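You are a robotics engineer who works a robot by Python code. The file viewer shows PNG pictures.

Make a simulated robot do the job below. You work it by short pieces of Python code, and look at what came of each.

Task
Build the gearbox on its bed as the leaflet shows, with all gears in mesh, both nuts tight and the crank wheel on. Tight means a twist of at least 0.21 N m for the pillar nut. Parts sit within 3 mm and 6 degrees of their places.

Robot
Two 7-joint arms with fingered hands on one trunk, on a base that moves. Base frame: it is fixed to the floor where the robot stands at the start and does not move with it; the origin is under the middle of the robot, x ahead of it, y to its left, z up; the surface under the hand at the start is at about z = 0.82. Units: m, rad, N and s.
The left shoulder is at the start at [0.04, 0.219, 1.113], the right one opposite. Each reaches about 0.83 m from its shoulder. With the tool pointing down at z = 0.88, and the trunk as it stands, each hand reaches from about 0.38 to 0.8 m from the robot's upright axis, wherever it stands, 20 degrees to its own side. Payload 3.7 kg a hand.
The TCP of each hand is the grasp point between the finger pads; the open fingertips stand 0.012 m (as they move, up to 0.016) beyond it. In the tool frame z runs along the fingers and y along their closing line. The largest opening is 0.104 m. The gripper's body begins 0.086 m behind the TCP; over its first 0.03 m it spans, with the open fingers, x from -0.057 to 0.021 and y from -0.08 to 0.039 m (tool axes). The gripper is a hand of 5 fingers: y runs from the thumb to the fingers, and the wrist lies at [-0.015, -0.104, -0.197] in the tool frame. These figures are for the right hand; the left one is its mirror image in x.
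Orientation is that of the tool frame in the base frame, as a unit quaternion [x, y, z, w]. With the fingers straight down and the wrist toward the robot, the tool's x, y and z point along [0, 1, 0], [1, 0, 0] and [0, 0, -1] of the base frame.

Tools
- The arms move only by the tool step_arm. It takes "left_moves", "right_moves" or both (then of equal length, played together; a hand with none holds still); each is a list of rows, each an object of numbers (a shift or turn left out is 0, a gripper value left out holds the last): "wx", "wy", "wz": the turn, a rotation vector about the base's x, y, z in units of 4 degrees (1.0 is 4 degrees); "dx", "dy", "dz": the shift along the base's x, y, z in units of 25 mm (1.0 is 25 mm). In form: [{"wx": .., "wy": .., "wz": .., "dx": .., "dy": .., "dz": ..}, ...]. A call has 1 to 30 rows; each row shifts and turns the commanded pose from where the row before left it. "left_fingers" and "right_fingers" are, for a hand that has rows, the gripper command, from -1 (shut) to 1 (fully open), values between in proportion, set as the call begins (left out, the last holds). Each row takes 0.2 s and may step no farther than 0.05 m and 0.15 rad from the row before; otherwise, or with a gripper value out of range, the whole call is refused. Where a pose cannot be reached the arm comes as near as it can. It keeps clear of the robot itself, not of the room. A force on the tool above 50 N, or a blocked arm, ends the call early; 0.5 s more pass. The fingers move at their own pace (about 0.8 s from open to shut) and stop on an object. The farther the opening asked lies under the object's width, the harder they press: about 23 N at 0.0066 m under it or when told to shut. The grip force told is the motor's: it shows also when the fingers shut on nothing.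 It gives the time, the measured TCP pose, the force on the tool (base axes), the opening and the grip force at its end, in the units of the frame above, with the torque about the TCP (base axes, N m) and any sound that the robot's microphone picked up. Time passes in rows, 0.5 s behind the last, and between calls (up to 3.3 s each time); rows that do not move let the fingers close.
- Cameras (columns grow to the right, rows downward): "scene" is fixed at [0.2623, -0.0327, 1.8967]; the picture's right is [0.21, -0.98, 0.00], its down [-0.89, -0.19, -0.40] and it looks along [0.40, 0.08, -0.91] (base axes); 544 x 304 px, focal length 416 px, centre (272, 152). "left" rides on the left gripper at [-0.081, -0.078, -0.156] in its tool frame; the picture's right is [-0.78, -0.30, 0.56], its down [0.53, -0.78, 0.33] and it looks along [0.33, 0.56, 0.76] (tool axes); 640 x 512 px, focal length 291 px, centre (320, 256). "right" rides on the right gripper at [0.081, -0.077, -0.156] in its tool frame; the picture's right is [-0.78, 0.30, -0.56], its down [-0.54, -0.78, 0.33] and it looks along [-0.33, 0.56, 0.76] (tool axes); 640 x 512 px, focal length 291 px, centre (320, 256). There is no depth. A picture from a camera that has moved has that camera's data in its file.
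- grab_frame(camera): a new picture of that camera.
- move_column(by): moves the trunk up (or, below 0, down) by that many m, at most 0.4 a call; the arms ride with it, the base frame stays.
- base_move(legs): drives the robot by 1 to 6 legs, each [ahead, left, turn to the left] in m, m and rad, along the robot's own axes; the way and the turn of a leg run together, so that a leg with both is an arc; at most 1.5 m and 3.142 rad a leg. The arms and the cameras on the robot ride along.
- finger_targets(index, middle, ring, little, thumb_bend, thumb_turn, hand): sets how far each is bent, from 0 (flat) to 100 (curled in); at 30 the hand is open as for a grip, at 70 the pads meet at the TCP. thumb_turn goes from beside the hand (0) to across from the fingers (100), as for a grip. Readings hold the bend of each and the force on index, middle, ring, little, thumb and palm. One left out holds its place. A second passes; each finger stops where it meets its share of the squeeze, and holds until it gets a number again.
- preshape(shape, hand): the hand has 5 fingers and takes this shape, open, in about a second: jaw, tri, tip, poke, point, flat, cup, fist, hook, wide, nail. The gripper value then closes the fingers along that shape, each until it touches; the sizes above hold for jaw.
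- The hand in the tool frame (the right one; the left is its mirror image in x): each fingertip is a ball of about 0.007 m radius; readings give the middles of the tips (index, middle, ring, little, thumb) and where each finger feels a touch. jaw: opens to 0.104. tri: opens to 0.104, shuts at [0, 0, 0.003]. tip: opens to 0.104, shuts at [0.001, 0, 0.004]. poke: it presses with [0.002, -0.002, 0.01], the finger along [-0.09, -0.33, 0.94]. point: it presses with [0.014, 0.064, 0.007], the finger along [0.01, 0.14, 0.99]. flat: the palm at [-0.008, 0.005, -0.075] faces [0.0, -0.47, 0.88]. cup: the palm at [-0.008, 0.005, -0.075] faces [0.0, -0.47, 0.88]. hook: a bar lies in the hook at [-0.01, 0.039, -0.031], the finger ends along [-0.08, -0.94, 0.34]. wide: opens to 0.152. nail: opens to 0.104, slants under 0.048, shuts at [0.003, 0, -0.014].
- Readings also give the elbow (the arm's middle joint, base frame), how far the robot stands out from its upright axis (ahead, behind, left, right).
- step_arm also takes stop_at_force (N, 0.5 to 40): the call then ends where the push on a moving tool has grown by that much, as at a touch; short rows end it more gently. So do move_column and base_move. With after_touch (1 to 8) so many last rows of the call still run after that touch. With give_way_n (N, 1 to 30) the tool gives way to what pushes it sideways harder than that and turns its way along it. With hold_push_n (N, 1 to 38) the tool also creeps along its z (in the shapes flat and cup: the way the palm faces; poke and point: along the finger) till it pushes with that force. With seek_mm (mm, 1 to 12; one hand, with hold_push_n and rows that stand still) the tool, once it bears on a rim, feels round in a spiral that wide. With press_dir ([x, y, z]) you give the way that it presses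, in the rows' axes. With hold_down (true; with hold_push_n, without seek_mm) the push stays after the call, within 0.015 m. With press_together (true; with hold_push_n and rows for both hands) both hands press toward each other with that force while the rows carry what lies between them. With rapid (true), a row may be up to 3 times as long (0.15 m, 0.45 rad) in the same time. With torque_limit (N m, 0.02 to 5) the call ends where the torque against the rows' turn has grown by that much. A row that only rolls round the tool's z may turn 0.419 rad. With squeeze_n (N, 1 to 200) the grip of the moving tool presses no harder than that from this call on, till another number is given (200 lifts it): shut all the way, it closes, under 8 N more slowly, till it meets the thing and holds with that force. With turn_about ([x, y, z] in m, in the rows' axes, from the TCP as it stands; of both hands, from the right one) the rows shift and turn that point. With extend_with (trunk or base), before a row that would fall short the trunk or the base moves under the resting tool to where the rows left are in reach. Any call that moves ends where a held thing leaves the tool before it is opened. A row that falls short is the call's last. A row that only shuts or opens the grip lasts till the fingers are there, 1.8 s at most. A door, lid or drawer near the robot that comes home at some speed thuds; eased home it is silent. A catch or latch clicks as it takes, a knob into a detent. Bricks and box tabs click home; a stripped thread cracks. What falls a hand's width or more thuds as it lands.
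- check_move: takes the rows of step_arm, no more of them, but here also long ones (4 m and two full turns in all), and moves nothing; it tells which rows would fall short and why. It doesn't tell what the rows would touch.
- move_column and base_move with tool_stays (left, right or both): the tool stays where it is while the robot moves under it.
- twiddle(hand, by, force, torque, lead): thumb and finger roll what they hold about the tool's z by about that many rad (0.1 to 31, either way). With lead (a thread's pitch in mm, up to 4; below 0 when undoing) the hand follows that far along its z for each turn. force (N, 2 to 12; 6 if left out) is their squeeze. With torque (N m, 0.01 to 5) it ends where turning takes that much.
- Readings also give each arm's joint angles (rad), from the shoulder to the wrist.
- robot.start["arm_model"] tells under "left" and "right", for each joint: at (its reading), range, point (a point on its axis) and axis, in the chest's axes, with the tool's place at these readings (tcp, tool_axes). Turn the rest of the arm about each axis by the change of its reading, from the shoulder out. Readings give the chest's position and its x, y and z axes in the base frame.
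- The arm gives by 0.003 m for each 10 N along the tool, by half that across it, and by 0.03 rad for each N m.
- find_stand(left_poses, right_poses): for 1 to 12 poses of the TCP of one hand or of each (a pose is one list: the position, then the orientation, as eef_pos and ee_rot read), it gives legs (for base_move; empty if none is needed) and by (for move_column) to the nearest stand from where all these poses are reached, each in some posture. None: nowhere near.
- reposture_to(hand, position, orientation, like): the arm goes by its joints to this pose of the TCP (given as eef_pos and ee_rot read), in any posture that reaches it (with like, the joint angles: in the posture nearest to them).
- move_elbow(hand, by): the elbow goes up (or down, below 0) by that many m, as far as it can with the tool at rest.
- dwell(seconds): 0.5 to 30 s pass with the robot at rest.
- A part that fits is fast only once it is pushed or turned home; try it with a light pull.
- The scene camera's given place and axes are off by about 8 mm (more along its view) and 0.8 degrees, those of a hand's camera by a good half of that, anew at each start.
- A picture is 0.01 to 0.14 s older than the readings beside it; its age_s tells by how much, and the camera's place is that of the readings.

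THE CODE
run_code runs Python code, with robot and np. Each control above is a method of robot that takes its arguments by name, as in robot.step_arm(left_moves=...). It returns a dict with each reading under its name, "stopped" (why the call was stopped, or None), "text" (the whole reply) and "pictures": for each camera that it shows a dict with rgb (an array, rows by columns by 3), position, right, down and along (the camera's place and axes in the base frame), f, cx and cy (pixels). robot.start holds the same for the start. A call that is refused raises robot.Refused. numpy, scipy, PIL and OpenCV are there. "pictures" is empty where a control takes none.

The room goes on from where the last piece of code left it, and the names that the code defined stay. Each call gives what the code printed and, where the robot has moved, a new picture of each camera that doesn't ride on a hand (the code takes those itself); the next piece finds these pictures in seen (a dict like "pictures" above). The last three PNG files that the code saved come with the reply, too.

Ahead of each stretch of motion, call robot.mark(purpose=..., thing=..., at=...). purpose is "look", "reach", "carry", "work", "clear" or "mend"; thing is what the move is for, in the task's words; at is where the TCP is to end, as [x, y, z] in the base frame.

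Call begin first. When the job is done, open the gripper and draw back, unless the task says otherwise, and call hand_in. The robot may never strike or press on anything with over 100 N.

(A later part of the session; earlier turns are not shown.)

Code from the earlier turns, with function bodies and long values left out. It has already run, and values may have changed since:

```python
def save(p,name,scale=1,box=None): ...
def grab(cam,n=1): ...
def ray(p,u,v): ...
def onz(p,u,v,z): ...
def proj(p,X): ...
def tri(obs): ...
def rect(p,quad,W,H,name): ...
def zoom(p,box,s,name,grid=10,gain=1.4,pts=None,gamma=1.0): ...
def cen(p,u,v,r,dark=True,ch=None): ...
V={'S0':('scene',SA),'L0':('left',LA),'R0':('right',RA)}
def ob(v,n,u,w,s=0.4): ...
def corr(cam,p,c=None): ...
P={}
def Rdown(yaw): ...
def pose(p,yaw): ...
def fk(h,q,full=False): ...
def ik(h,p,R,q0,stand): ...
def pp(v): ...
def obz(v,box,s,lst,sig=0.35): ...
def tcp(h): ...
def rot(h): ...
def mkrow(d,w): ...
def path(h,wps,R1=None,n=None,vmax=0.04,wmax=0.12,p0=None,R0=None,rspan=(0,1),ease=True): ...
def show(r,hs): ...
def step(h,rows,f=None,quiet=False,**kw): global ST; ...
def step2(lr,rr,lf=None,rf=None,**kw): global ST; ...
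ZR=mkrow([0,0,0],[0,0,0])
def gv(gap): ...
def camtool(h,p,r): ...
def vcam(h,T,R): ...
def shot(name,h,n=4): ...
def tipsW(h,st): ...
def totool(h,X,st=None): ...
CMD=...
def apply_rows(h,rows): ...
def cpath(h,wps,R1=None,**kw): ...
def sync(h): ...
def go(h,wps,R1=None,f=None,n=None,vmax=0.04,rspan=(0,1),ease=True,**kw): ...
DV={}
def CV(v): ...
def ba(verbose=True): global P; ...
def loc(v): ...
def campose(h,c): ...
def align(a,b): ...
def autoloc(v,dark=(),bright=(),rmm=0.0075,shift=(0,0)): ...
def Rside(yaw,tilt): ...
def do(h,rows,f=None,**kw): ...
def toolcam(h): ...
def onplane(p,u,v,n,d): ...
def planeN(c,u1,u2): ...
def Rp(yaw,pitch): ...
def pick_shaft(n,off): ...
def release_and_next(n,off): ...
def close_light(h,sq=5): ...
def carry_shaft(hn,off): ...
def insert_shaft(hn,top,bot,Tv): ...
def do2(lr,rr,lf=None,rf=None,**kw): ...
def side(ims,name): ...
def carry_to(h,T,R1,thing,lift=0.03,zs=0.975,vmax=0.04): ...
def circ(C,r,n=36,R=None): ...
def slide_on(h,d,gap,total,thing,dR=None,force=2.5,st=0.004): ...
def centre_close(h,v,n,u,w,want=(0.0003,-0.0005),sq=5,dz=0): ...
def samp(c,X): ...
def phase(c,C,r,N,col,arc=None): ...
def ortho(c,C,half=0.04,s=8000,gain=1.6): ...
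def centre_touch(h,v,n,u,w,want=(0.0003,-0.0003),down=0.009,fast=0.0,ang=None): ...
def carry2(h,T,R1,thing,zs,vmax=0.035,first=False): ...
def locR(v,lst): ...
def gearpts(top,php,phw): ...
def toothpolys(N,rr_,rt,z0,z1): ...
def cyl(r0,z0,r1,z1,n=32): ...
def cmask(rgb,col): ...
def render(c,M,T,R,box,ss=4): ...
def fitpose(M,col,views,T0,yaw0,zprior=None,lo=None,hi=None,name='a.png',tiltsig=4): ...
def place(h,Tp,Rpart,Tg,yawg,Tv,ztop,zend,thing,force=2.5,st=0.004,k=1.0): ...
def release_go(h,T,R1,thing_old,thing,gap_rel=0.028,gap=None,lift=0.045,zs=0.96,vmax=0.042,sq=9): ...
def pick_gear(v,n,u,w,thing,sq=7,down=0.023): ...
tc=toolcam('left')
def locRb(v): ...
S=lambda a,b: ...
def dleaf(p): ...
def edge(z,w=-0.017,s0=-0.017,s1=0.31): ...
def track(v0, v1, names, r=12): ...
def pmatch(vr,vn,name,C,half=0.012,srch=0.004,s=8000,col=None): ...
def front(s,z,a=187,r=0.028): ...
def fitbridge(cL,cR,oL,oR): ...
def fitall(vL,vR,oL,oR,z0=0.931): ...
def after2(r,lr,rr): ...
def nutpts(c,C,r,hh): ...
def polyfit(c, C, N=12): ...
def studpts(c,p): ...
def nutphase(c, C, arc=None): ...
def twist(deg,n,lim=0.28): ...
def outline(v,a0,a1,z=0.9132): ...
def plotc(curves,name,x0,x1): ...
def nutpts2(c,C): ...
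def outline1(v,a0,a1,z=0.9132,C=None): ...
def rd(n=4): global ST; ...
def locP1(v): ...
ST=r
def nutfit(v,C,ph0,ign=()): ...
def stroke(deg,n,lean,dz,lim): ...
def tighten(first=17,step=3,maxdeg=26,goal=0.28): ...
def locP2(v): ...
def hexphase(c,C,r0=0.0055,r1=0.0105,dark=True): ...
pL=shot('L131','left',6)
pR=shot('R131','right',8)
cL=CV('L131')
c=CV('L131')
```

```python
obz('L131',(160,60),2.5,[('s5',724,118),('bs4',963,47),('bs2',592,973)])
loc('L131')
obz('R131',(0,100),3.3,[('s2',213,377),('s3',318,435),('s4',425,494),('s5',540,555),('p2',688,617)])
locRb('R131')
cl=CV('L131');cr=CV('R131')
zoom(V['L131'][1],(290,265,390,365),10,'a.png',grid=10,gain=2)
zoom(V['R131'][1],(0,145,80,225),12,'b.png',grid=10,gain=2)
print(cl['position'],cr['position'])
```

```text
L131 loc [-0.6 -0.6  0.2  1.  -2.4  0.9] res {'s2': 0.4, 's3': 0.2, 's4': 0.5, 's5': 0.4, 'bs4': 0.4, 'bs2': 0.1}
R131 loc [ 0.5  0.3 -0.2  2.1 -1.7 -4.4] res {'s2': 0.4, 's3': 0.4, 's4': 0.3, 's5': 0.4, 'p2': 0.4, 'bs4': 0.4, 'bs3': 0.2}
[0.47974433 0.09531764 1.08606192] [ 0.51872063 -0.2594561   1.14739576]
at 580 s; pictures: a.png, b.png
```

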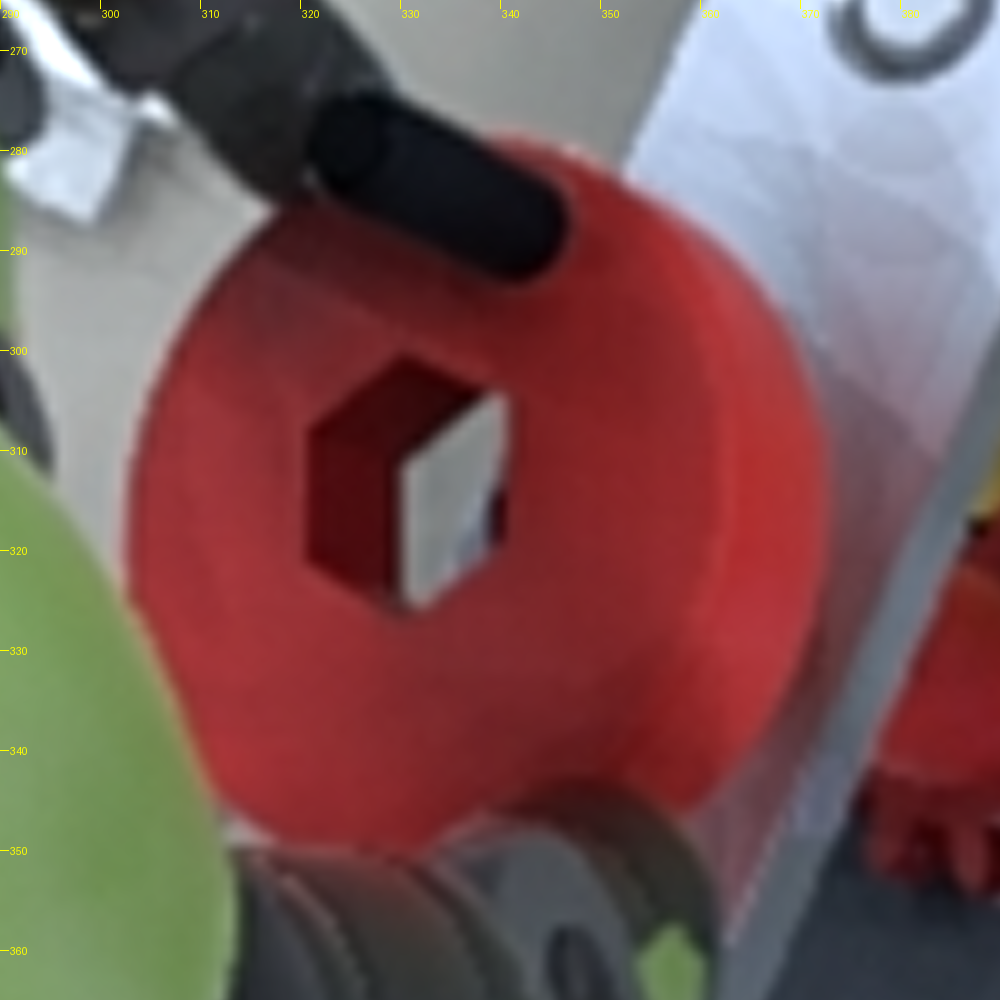

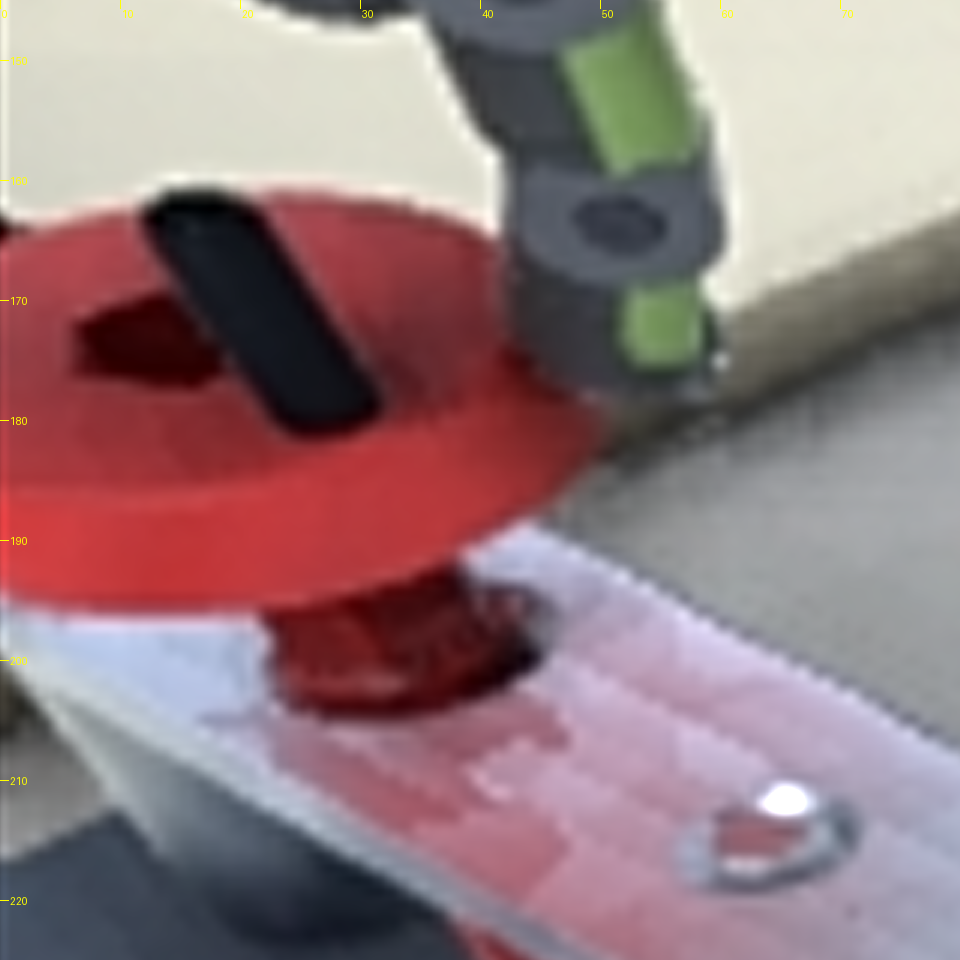

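```python
from scipy.optimize import least_squares
from scipy.spatial.transform import Rotation as Rot
Lz=lambda pts:np.array(pts)/10.+np.array([290,265]); Rz=lambda pts:np.array(pts)/12.+np.array([0,145])
Ltop=Lz([(127,560),(140,420),(200,290),(265,215),(222,812),(300,846),(722,470),(712,370),(500,135)][:8])
Lbot=Lz([(830,480),(800,340),(740,255),(815,600),(770,720),(720,790)])
Lhex=Lz([(404,353),(510,395),(507,537),(400,617),(304,565),(306,430)])
Lhb=Lz([(402,461),(402,597)])
Rtop=Rz([(300,190),(400,197),(490,232),(100,213),(100,490),(200,483)])
Rbot=Rz([(100,612),(200,610),(300,597),(450,550),(550,492)])
Rhex=Rz([(75,330),(80,368),(190,385),(150,297)])
def model(x):
    C=x[:3];R=Rot.from_rotvec([x[3],x[4],0])
    t=np.linspace(0,2*np.pi,720)
    ring=lambda r,z:C+R.apply(np.c_[r*np.cos(t),r*np.sin(t),z+0*t])
    a=x[5]+np.arange(6)*np.pi/3
    hx=lambda z:C+R.apply(np.c_[x[8]*np.cos(a),x[8]*np.sin(a),z+0*a])
    hb=C+R.apply([x[9],x[10],0]);ht=C+R.apply([x[9],x[10],x[11]])
    return ring(x[6],0),ring(x[6],-x[7]),hx(0),hx(-x[7]),hb,ht
def pj(c,X): return np.array([proj(c,x) for x in np.atleast_2d(X)])
def pjv(c,X):
    d=np.atleast_2d(X)-c['position'];z=d@c['along']
    return np.c_[c['cx']+c['f']*(d@c['right'])/z,c['cy']+c['f']*(d@c['down'])/z]
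print(pjv(cl,P['s2']),proj(cl,P['s2']),pjv(cr,P['s1']),proj(cr,P['s1']))
def dist(c,X,pts):
    q=pjv(c,X);return [np.min(np.linalg.norm(q-p,axis=1)) for p in pts]
def dist2(c,X,pts):
    q=pjv(c,X);o=[]
    for p in pts:
        i=np.argmin(np.linalg.norm(q-p,axis=1));o+=list(q[i]-p)
    return o
def res(x):
    t,b,h,hb,b0,b1=model(x)
    return np.r_[dist(cl,t,Ltop),dist(cl,b,Lbot),dist2(cl,h,Lhex),dist2(cl,hb,Lhb),dist(cr,t,Rtop),dist(cr,b,Rbot),dist2(cr,h,Rhex),
      (pjv(cl,b0)-Lz([(520,225)])).ravel()*.6,(pjv(cl,b1)-Lz([(350,140)])).ravel(),(pjv(cr,b0)-Rz([(325,410)])).ravel()*.6,(pjv(cr,b1)-Rz([(205,207)])).ravel()]
best=None
for ph in (0,15,30,45):
    x0=np.array([0.5884,0.1204,0.935,0,0,np.radians(ph),0.024,0.012,0.0083,0.002,-0.017,0.022])
    s=least_squares(res,x0,x_scale=[1e-3]*3+[.02]*3+[1e-3]*6,loss='soft_l1',f_scale=.5)
    print(ph,round(s.cost,2),np.round(s.x[:3],4),np.round(np.degrees(s.x[3:6]),1),np.round(s.x[6:]*1e3,1))
    if best is None or s.cost<best.cost:best=s
print(np.round(res(best.x),1))
t,b,h,hb,b0,b1=model(best.x)
pts=np.r_[t[::15],b[::15],h,hb,[b0],[b1]]
from PIL import Image,ImageDraw
for c,v,box,s,nm in((cl,'L131',(290,265,390,365),10,'a.png'),(cr,'R131',(0,145,80,225),12,'b.png')):
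    zoom(V[v][1],box,s,nm,grid=10,gain=2)
    im=Image.open(nm).convert('RGB');d=ImageDraw.Draw(im)
    for q in (pjv(c,pts)-box[:2])*s: d.ellipse([q[0]-3,q[1]-3,q[0]+3,q[1]+3],fill=(0,255,255))
    for q in (pjv(c,np.r_[circ(np.array([0.5884,0.1204,0.900]),0.0085),[[0.5884,0.1204,0.900]]])-box[:2])*s: d.ellipse([q[0]-2,q[1]-2,q[0]+2,q[1]+2],fill=(255,255,0))
    im.save(nm)
```

```text
[[381.2260914  264.80939134]] [381.2260914  264.80939134] [[ 34.811273  198.2526859]] [ 34.811273  198.2526859]
0 7.85 [0.5879 0.1207 0.934 ] [-1.2  0.5  6.3] [ 23.3  12.2   8.9   1.8 -18.   18.8]
15 7.85 [0.5879 0.1207 0.934 ] [-1.2  0.4  6.4] [ 23.3  12.2   8.9   1.8 -18.   18.8]
30 7.85 [0.5879 0.1206 0.934 ] [-1.1  0.5  6.4] [ 23.3  12.2   8.9   1.8 -17.9  18.8]
45 7.85 [0.5879 0.1207 0.934 ] [-1.2  0.5 66.3] [ 23.3  12.2   8.9   1.8 -18.   18.8]
[ 0.3  0.1  0.   0.2  0.9  0.5  0.9  1.1  0.2  0.5  0.2  0.1  0.2  0.5  0.3 -0.7 -0.2  0.2  0.3  0.3  0.7  0.9  0.4  0.2  0.4  0.   1.4  0.5  1.4  0.1  0.4
  0.3  0.9  0.4  0.6  0.7  0.6  0.3  0.2  0.2  0.5  0.2 -1.1 -0.2  0.3  0.8 -0.3  3.9 -1.9  0.3 -0.1  0.2  0.2  0.6 -0.3  0.  -0.4]
at 580 s; pictures: a.png, b.png
```

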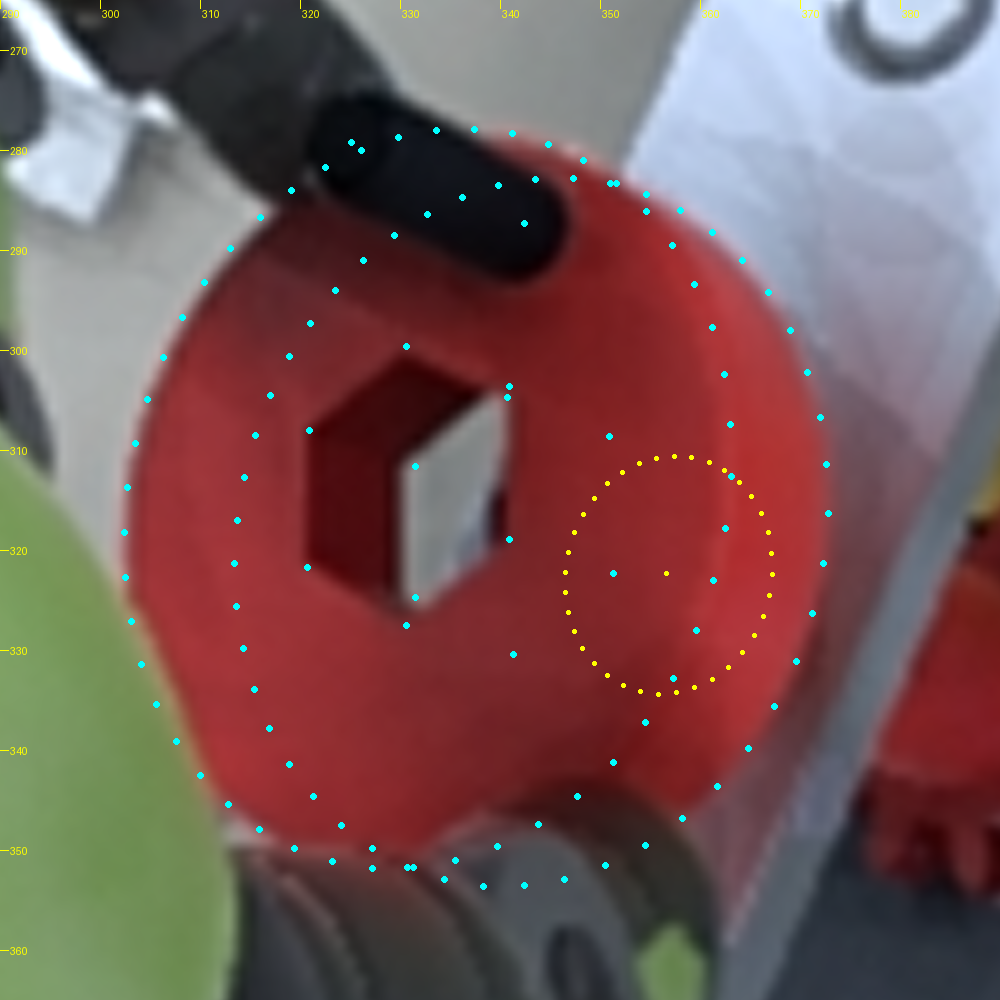

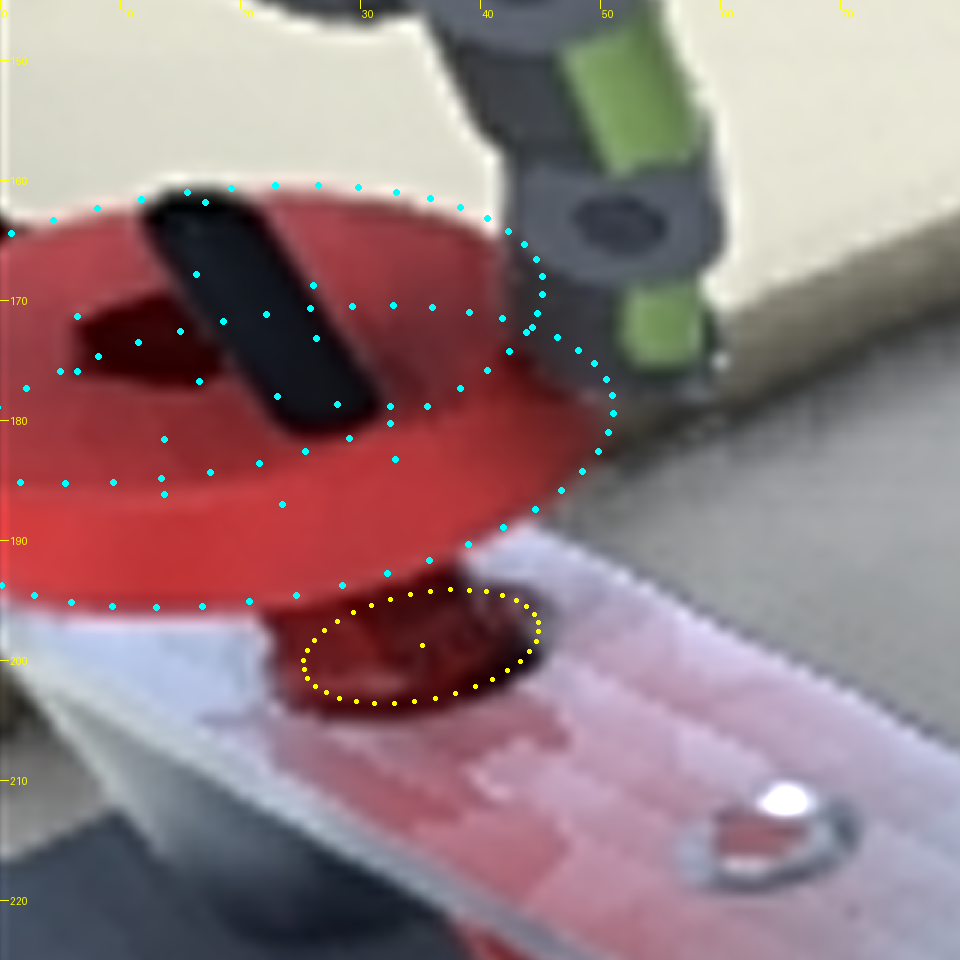

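```python
print(mkrow((0.001,0,-0.004),(0.01,0,0)))
assert abs(mkrow((0.001,0,-0.004),(0.01,0,0))['dz']+0.16)<1e-6 and abs(mkrow((0.001,0,-0.004),(0.01,0,0))['wx']-0.01/np.radians(4))<1e-4
w=np.radians([0.8,-0.3,1.5])
rows=[mkrow((0.0003,-0.0001,-0.002),w/2),mkrow((0.0003,-0.0001,-0.003),w/2)]+[mkrow((0,0,-0.004),(0,0,0)) for _ in range(4)]+[mkrow((0,0,-0.002),(0,0,0))]
robot.mark(purpose='work',thing='crank wheel',at=[0.5884,0.1204,0.913])
r=do('left',rows,stop_at_force=3.0)
print(CMD['left'][0] if isinstance(CMD['left'],(tuple,list)) else CMD['left'])
shot('L132','left');shot('R132','right')
zoom(V['L132'][1],(260,230,420,390),6,'a.png',grid=20,gain=1.8)
zoom(V['R132'][1],(0,135,100,235),9,'b.png',grid=10,gain=1.8)
```

```text
{'dx': 0.04, 'dy': 0.0, 'dz': -0.16, 'wx': 0.1432394487827058, 'wy': 0.0, 'wz': 0.0}
t=581.5 stopped=stopped in row 7 (left hand): the force on the tool changed by as much as was asked; the commanded pose now lies on the row's line, as far along as the tool got
 left p=[0.5884, 0.1195, 0.916] rpy=[  1.36  -1.56 -31.04] F=[0.4, 0.1, 0.9] T=[-0.02, 0.03, 0.01] gap=0.0415 grip=8.3 ff=[8.0, 0.1, 0.0, 0.0, 8.1, 0.1] q=[ 1.37  0.65 -1.34  2.18  0.98 -1.3   0.85]
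  >> left_touch: [[0.0001, 0.0237, 0.0042], -, -, -, [-0.0001, -0.0232, 0.0029]]
  >> left joints allow a turn about the tool's z of: [3.665, -2.094]
  >> stopped in row 7 (left hand): the force on the tool changed by as much as was asked; the commanded pose now lies on the row's line, as far along as the tool got
  err [-2.8 -1.7 -0. ]
[0.59118189 0.12123141 0.916     ]
at 582 s; pictures: scene, a.png, b.png
```

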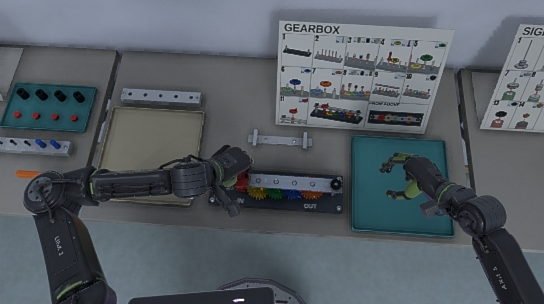

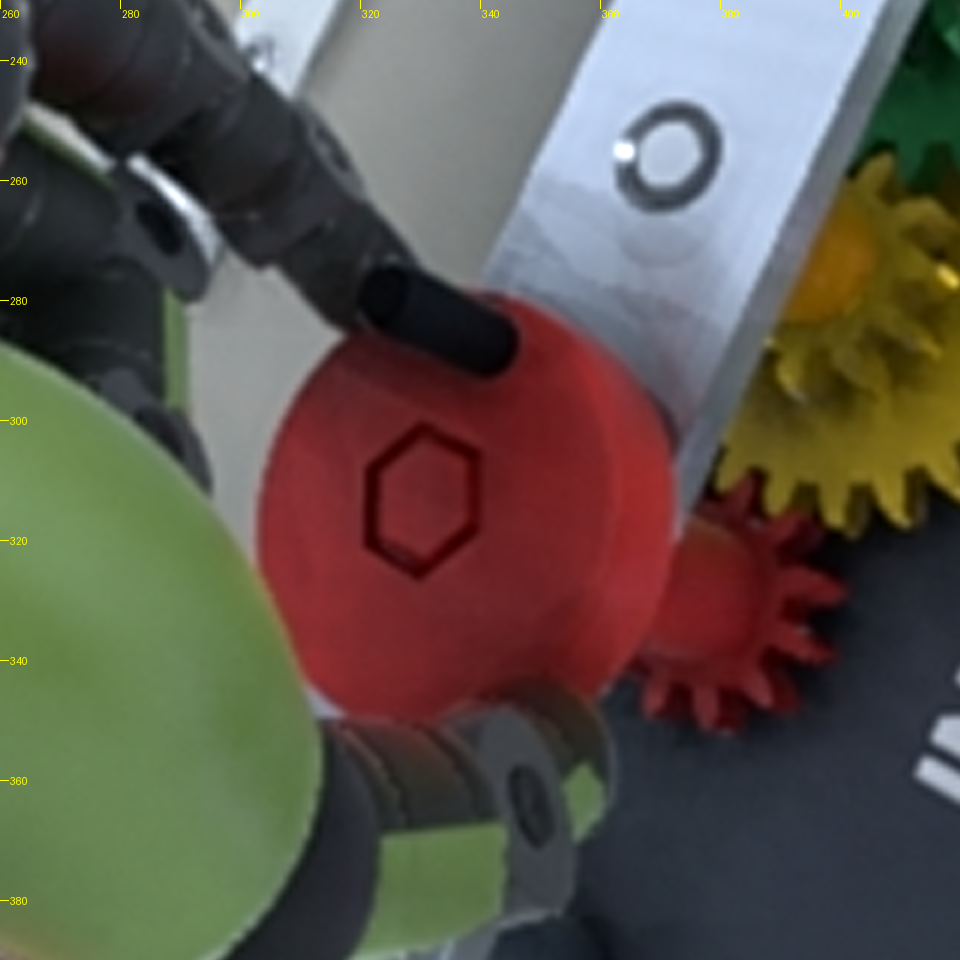

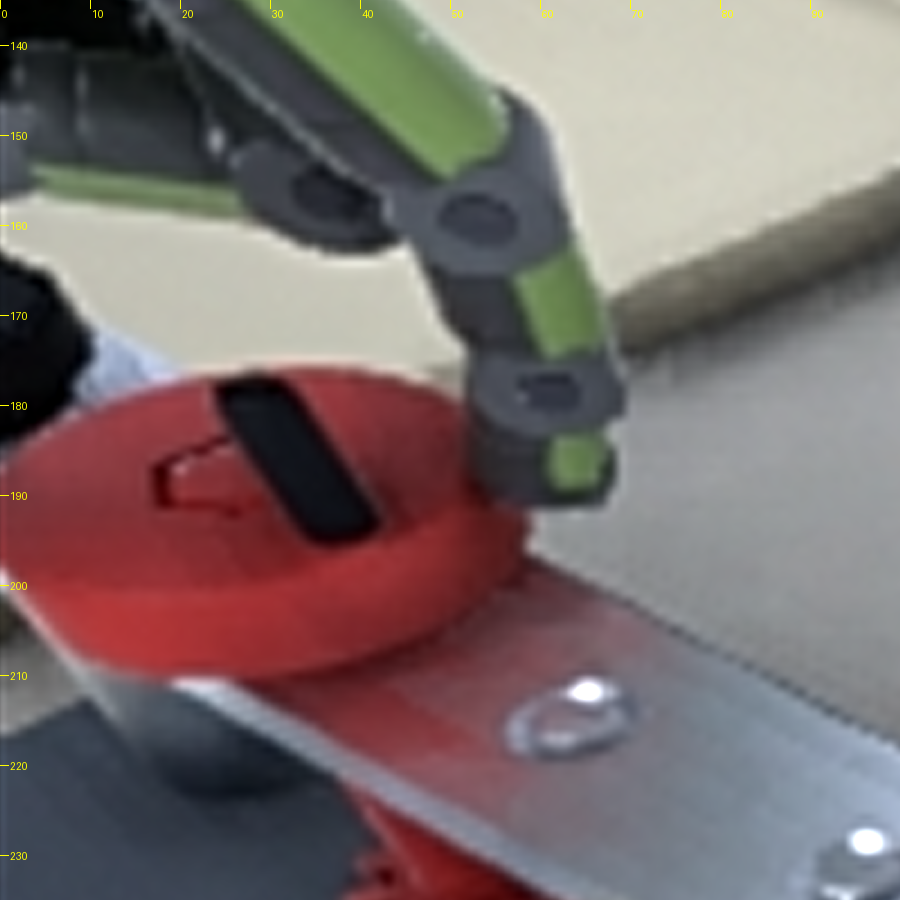

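```python
c=CV('L132')
print({n:np.round(proj(c,P[n]),1) for n in ('s2','s3','s4','s5','bs2','bs4')})
zoom(V['L132'][1],(160,20,600,460),2.3,'a.png',grid=50)
zoom(V['R132'][1],(0,100,300,400),3.3,'b.png',grid=50)
```

```text
{'s2': array([371.3, 255.1]), 's3': array([398. , 196.5]), 's4': array([424.2, 139.8]), 's5': array([449.7,  85.1]), 'bs2': array([384.6, 449.6]), 'bs4': array([555.9,  56.7])}
at 582 s; pictures: a.png, b.png
```

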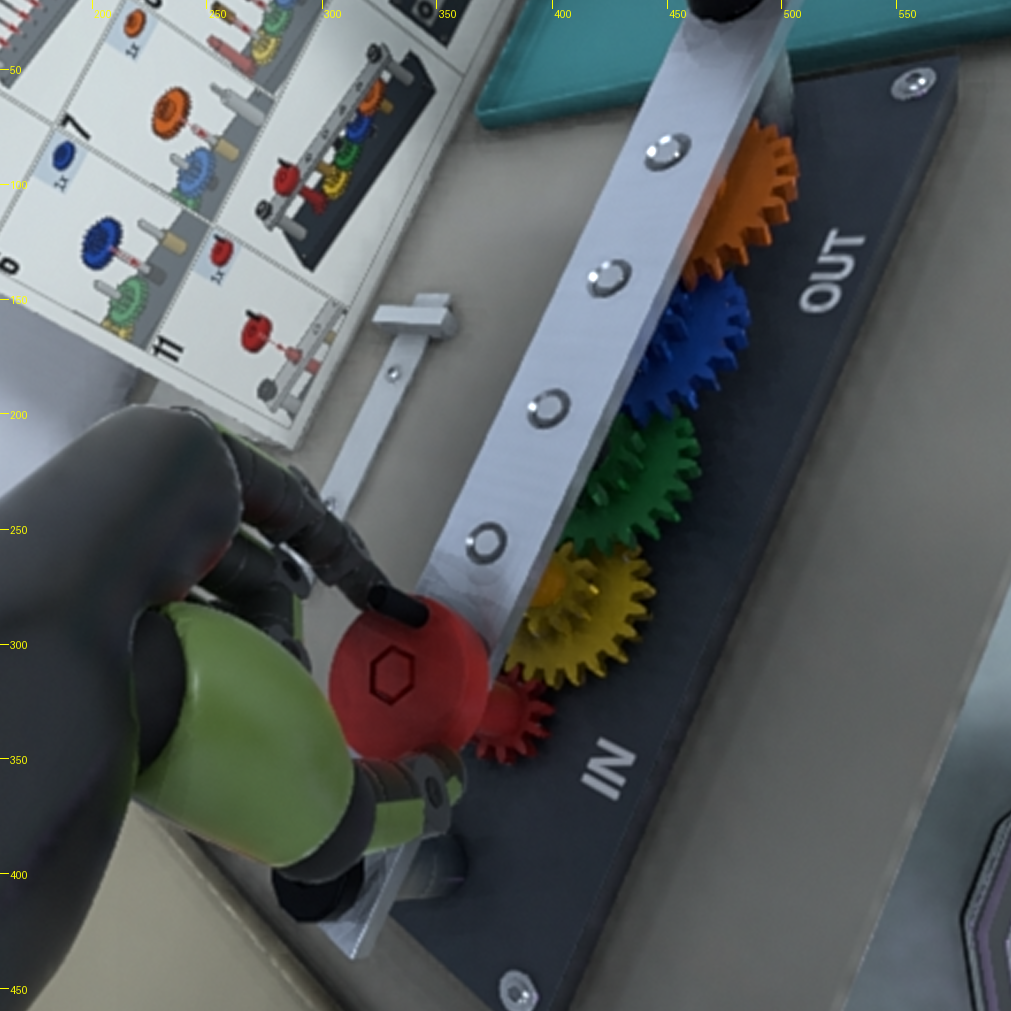

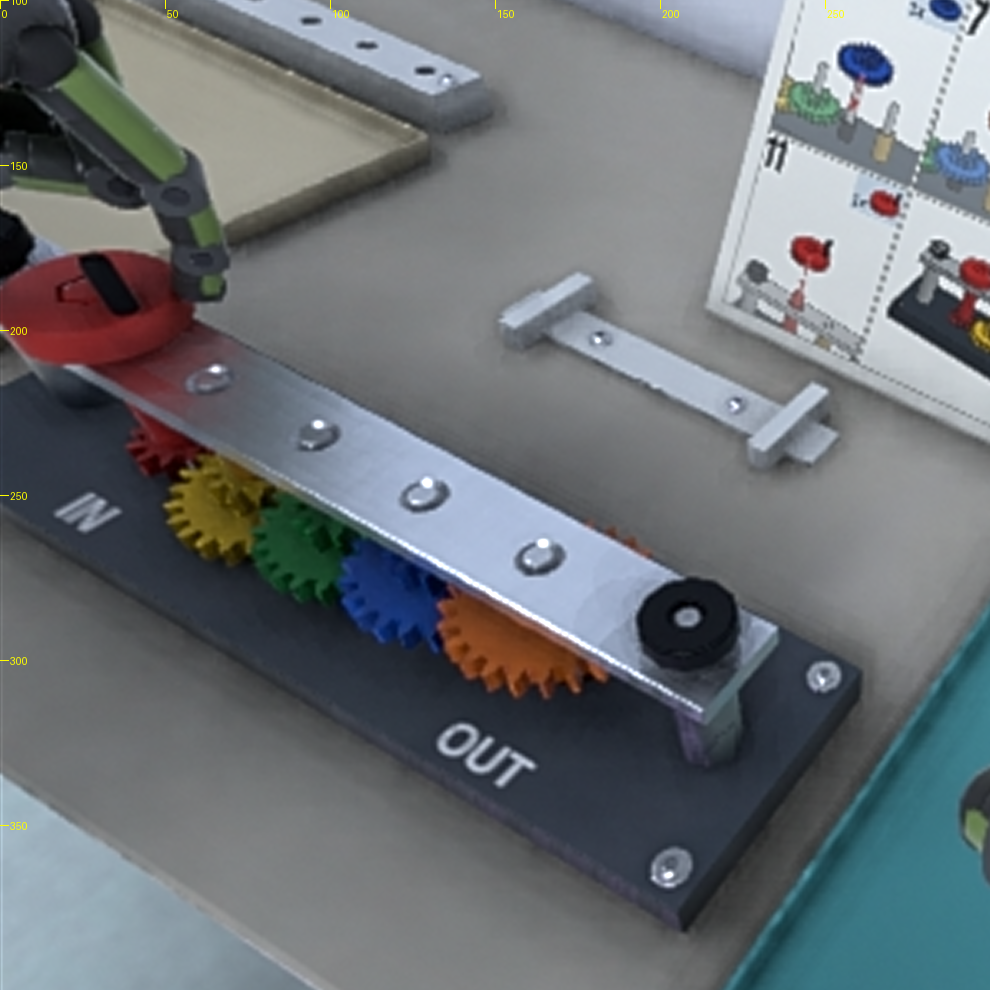

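```python
obz('L132',(160,20),2.3,[('s2',486,542),('s3',549,408),('s4',609,278),('s5',667,151),('bs4',913,84),('bs2',518,991)]);loc('L132')
obz('R132',(0,100),3.3,[('s2',212,379),('s3',318,435),('s4',425,494),('s5',540,555),('p2',688,617)]);locRb('R132')
cl=CV('L132');cr=CV('R132')
Lz=lambda pts:np.array(pts)/6.+np.array([260,230]); Rz=lambda pts:np.array(pts)/9.+np.array([0,135])
Ltop=Lz([(257,530),(270,450),(310,370),(345,337),(312,690),(400,722),(615,480),(605,410)])
Lbot=Lz([(678,500),(660,405),(600,338),(665,590),(630,665)])
Rtop=Rz([(300,367),(400,379),(460,403),(150,388),(50,430),(100,590),(200,588)])
Rbot=Rz([(150,673),(250,680),(350,665),(450,620),(520,560)])
x1=best.x.copy()
def res2(y):
    x=x1.copy();x[:5]=y
    t,b,h,hb,b0,b1=model(x)
    return np.r_[dist(cl,t,Ltop),dist(cl,b,Lbot),dist(cr,t,Rtop),dist(cr,b,Rbot),
      (pjv(cl,b0)-Lz([(487,343)])).ravel()*.6,(pjv(cl,b1)-Lz([(386,294)])).ravel(),(pjv(cr,b0)-Rz([(340,524)])).ravel()*.6,(pjv(cr,b1)-Rz([(250,388)])).ravel()]
s=least_squares(res2,np.r_[0.5884,0.1204,0.915,0,0],x_scale=[1e-3]*3+[.02]*2,loss='soft_l1',f_scale=.5)
print(round(s.cost,2),np.round(s.x[:3],4),np.round(np.degrees(s.x[3:]),1),np.round(res2(s.x),1))
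print(tri([(cl,*Lz([(422,500)])[0]),(cr,*Rz([(222,475)])[0])]))
```

```text
L132 loc [ 0.3 -0.6  0.2  0.2 -2.5  0.7] res {'s2': 0.6, 's3': 0.3, 's4': 0.5, 's5': 0.2, 'bs4': 0.3, 'bs2': 0.1}
R132 loc [ 0.5  0.4 -0.2  2.2 -1.5 -3. ] res {'s2': 0.0, 's3': 0.5, 's4': 0.1, 's5': 0.5, 'p2': 0.4, 'bs4': 0.5, 'bs3': 0.2}
3.43 [0.5882 0.1207 0.9156] [-1.6  1.1] [ 0.5  0.4  0.3  0.4  1.1  0.8  0.4  0.5  0.1  0.6  0.1  0.1  0.8  0.2  0.6  0.5  0.1  0.1  0.5  0.2  0.3  0.9  1.1  0.3  0.1  1.2  0.   0.9  0.4  0.1  0.3
  0.3 -0. ]
(array([0.58703123, 0.12074314, 0.91643618]), [array([1.1, 0.4]), array([ 0.3, -0.6])])
at 582 s; pictures: none, as the robot has not moved
```

```python
robot.mark(purpose='work',thing='crank wheel',at=[0.5884,0.1204,0.913])
r=do('left',[mkrow((0,0,-0.001),(0,0,0)) for _ in range(4)],stop_at_force=4.5)
shot('L133','left');shot('R133','right')
zoom(V['L133'][1],(260,230,420,390),6,'a.png',grid=20,gain=1.8)
zoom(V['R133'][1],(0,135,100,235),9,'b.png',grid=10,gain=1.8)
```

```text
t=582.8 stopped=stopped in row 4 (left hand): the force on the tool changed by as much as was asked; the commanded pose now lies on the row's line, as far along as the tool got
 left p=[0.5897, 0.1198, 0.9165] rpy=[  1.36  -1.56 -31.04] F=[-1.2, -0.3, 0.9] T=[-0.02, 0.01, -0.02] gap=0.0416 grip=8.0 ff=[7.8, 0.0, 0.0, 0.0, 8.2, 0.0] q=[ 1.36  0.65 -1.34  2.17  0.98 -1.3   0.85]
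  >> left_touch: [[0.0005, 0.0237, 0.004], -, -, -, [0.0011, -0.0238, 0.0036]]
  >> left joints allow a turn about the tool's z of: [3.665, -2.094]
  >> stopped in row 4 (left hand): the force on the tool changed by as much as was asked; the commanded pose now lies on the row's line, as far along as the tool got
  err [-1.5 -1.4  0.5]
at 583 s; pictures: scene, a.png, b.png
```

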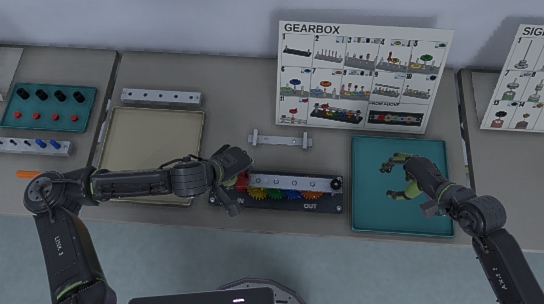

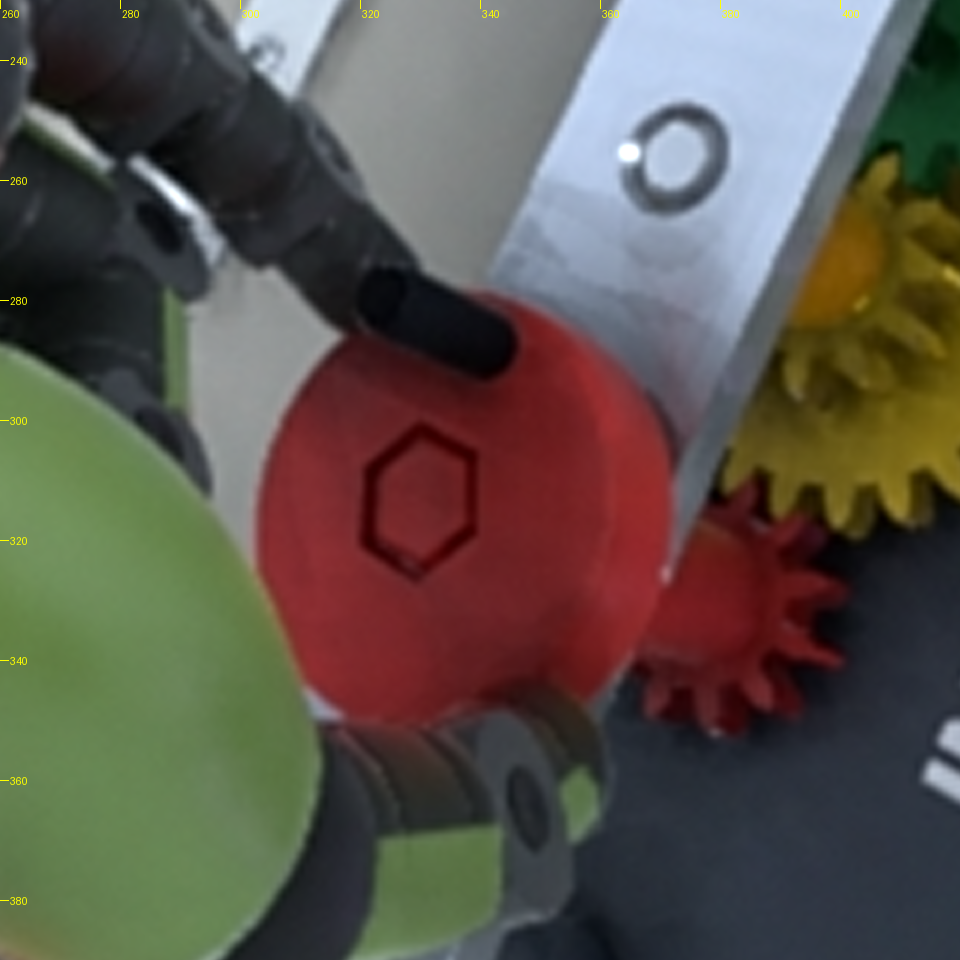

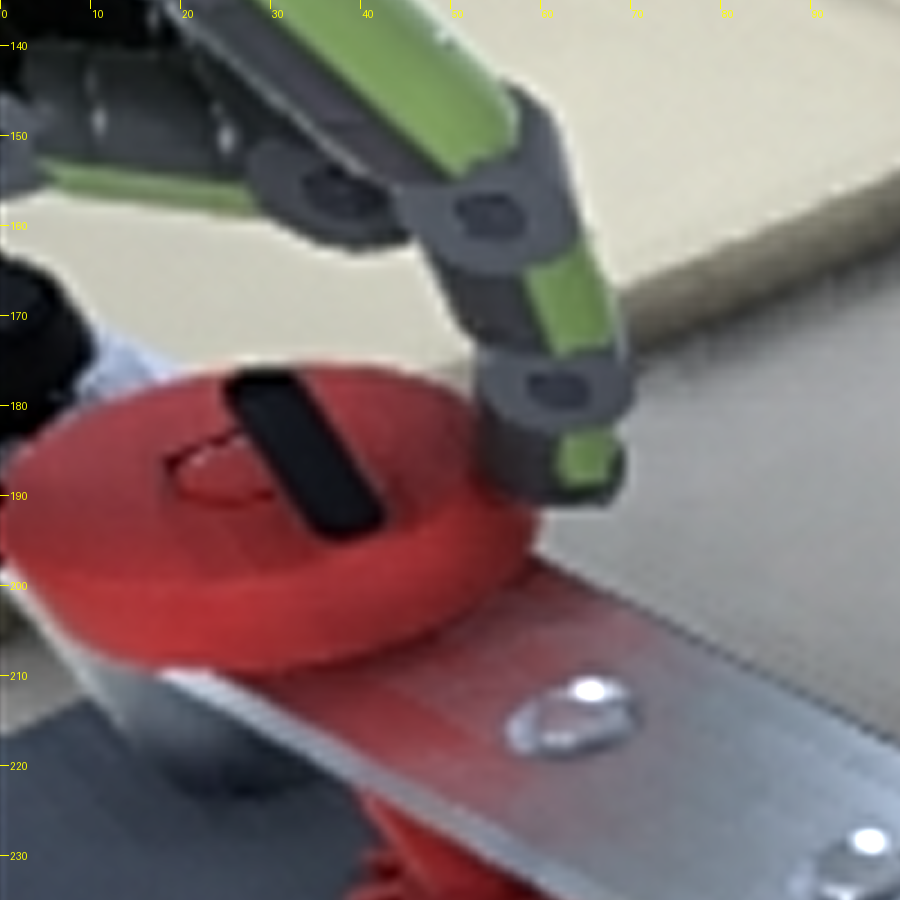

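```python
ks=list(V.keys())[-30:]
for k in ks:
    try:
        c=CV(k);q=proj(c,np.array([0.5884,0.1204,0.905]));d=np.array([0.5884,0.1204,0.905])-c['position']
        print(k,np.round(q),round(np.linalg.norm(d),3),round(np.degrees(np.arcsin(-d[2]/np.linalg.norm(d)))),k in DV)
    except Exception as e: print(k,e)
```

```text
R111 [379. 323.] 0.229 43 True
L112 [536. 155.] 0.367 34 True
R112 [353. 358.] 0.239 49 True
R113 [367. 361.] 0.223 47 True
R114 [376. 341.] 0.228 44 True
R115 [373. 341.] 0.239 45 True
R116 [359. 336.] 0.243 47 True
L116 [536. 155.] 0.367 34 True
R117 [371. 351.] 0.224 46 True
R118 [374. 325.] 0.23 44 True
R119 [368. 305.] 0.23 44 True
R120 [375. 334.] 0.231 44 True
R121 [378. 308.] 0.235 43 False
R122 [377. 310.] 0.236 43 True
L123 [536. 155.] 0.367 34 True
R124 [-40.  20.] 0.259 41 True
L124 [-699.  252.] 0.273 21 False
R125 [-62.  -2.] 0.251 39 True
R126 [-425.  128.] 0.221 47 False
R127 [-424.  122.] 0.221 47 True
L128 [-704.  252.] 0.274 21 False
L129 [-556.  246.] 0.27 19 False
R129 [ 33. 195.] 0.455 32 False
L130 [-525.  248.] 0.27 18 False
L131 [353. 321.] 0.213 58 True
R131 [ 33. 195.] 0.456 32 True
L132 [340. 316.] 0.198 55 True
R132 [ 33. 195.] 0.456 32 True
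L133 [341. 316.] 0.196 56 False
R133 [ 32. 196.] 0.456 32 False
at 583 s; pictures: none, as the robot has not moved
```

```python
def ov(v,nm,s=16,hw=30):
    c=CV(v);q=proj(c,np.array([0.5884,0.1204,0.906]));box=(int(q[0]-hw),int(q[1]-hw),int(q[0]+hw),int(q[1]+hw))
    zoom(V[v][1],box,s,nm,grid=10,gain=2)
    im=Image.open(nm).convert('RGB');d=ImageDraw.Draw(im)
    for z,r_,col in((0.900,0.0105,(255,255,0)),(0.9033,0.0095,(0,255,255))):
        for q in (pjv(c,circ(np.array([0.5884,0.1204,z]),r_,24))-box[:2])*s: d.ellipse([q[0]-2,q[1]-2,q[0]+2,q[1]+2],fill=col)
    a=np.radians(8+60*np.arange(6))
    for z,col in((0.9153,(0,255,0)),(0.9033,(255,0,255))):
        for q in (pjv(c,np.c_[0.5884+0.0078*np.cos(a),0.1204+0.0078*np.sin(a),z+0*a])-box[:2])*s: d.ellipse([q[0]-3,q[1]-3,q[0]+3,q[1]+3],fill=col)
    im.save(nm)
ov('R122','a.png');ov('R114','b.png');ov('L123','c.png',s=22,hw=22)
```

```text
at 583 s; pictures: a.png, b.png, c.png
```

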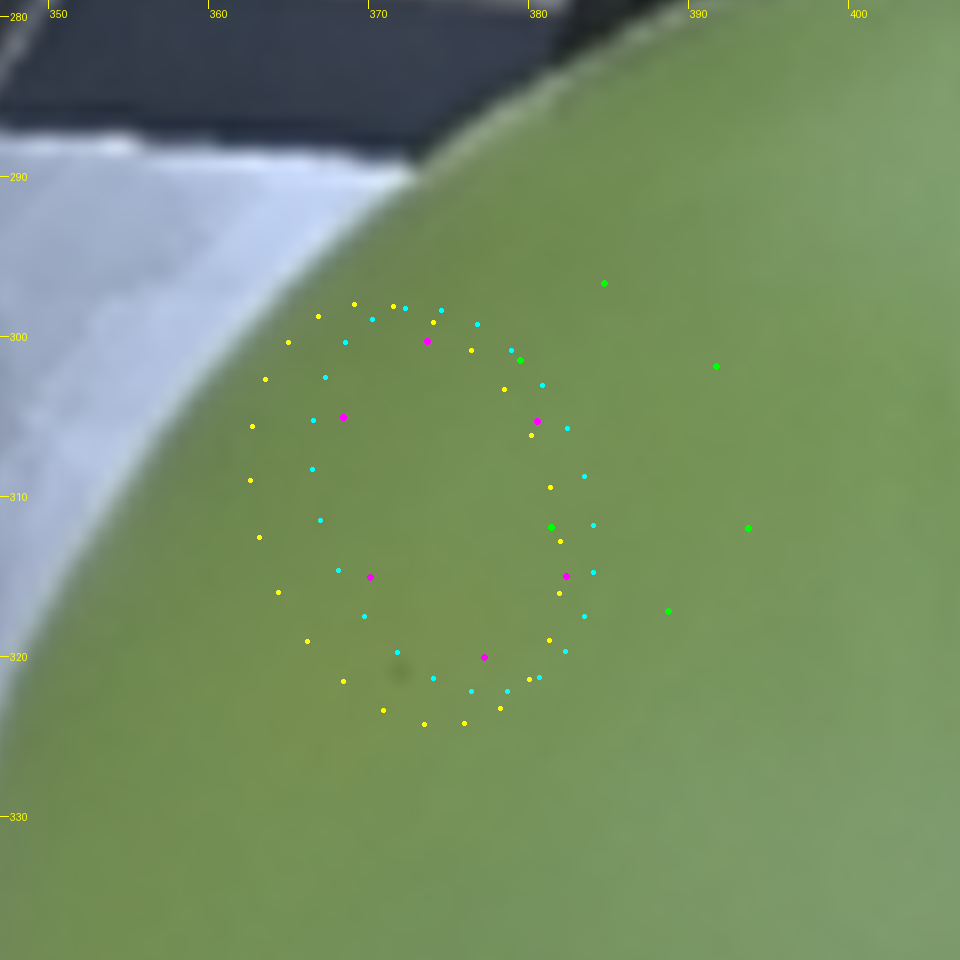

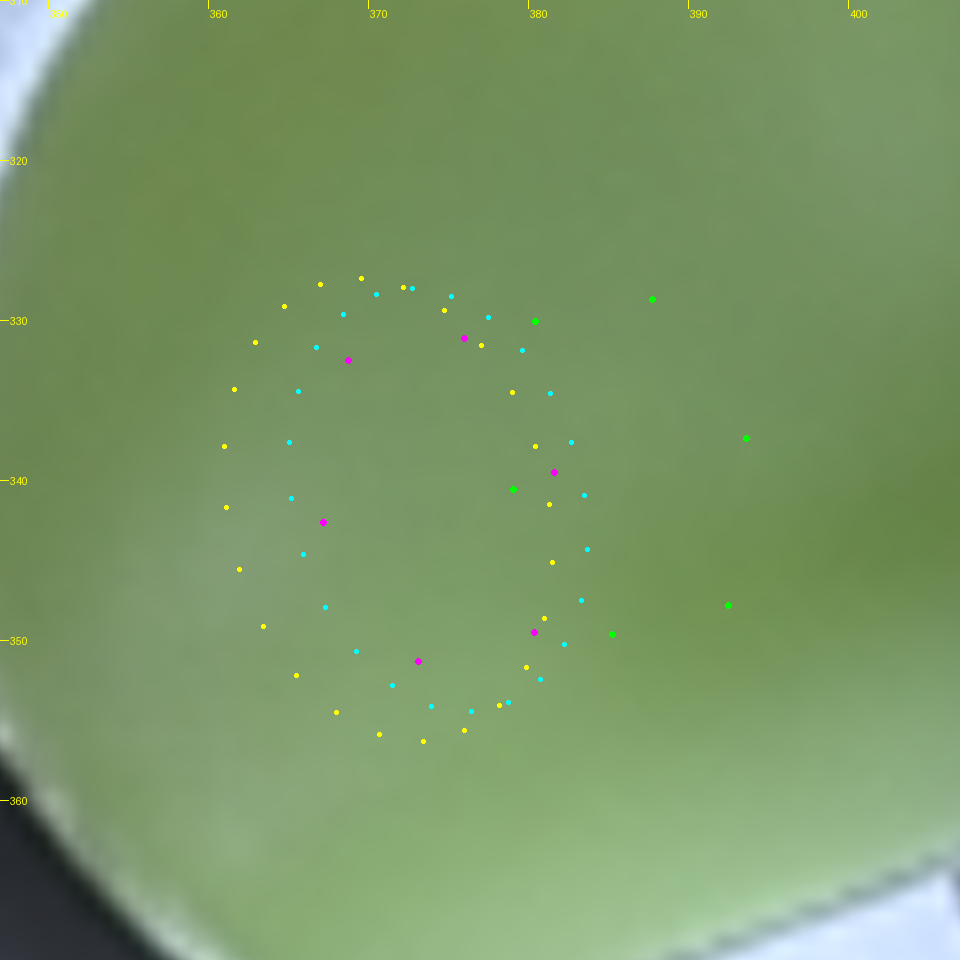

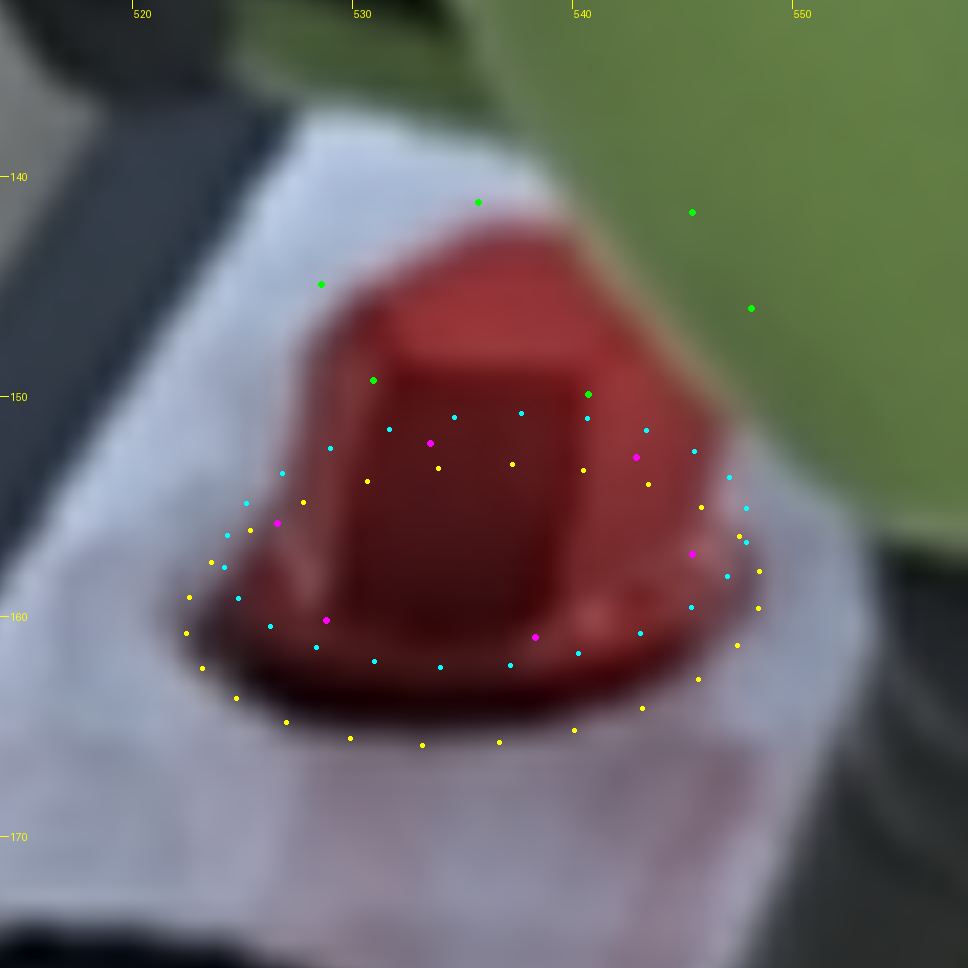

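```python
c0=CMD['left'][0].copy()
T=np.array([0.555,0.25,1.0])
robot.mark(purpose='clear',thing='crank wheel',at=T.tolist())
r=do('left',[ZR],gv(0.056),squeeze_n=9)
assert max(ST['left']['ff'][:5])<1.0 if (isinstance(ST.get('left'),dict) and 'ff' in ST['left']) else True
print(r.get('stopped'))
print({k:r[k] for k in r if 'left' in k and ('force' in k or 'open' in k or 'grip' in k)})
```

```text
t=584.1 stopped=None
 left p=[0.5898, 0.119, 0.9161] rpy=[  1.36  -1.56 -31.04] F=[0.6, -0.3, 0.4] T=[0.0, 0.02, -0.01] gap=0.0566 grip=0.0 ff=[0.1, 0.1, 0.1, 0.0, 0.1, 0.0] q=[ 1.36  0.65 -1.34  2.17  0.98 -1.3   0.85]
  >> left_mean force: [0.08, -0.13, 0.42]
  >> right_mean force: [-0.07, 0.33, 0.16]
  >> left joints allow a turn about the tool's z of: [3.665, -2.094]
  err [-1.4 -2.2  0.1]
None
{'left_contact_force': [0.6, -0.3, 0.4], 'left_mean force': [0.08, -0.13, 0.42], 'left_grasp_force': 0.0, 'left_finger forces': [0.1, 0.1, 0.1, 0.0, 0.1, 0.0]}
at 584 s; pictures: scene
```

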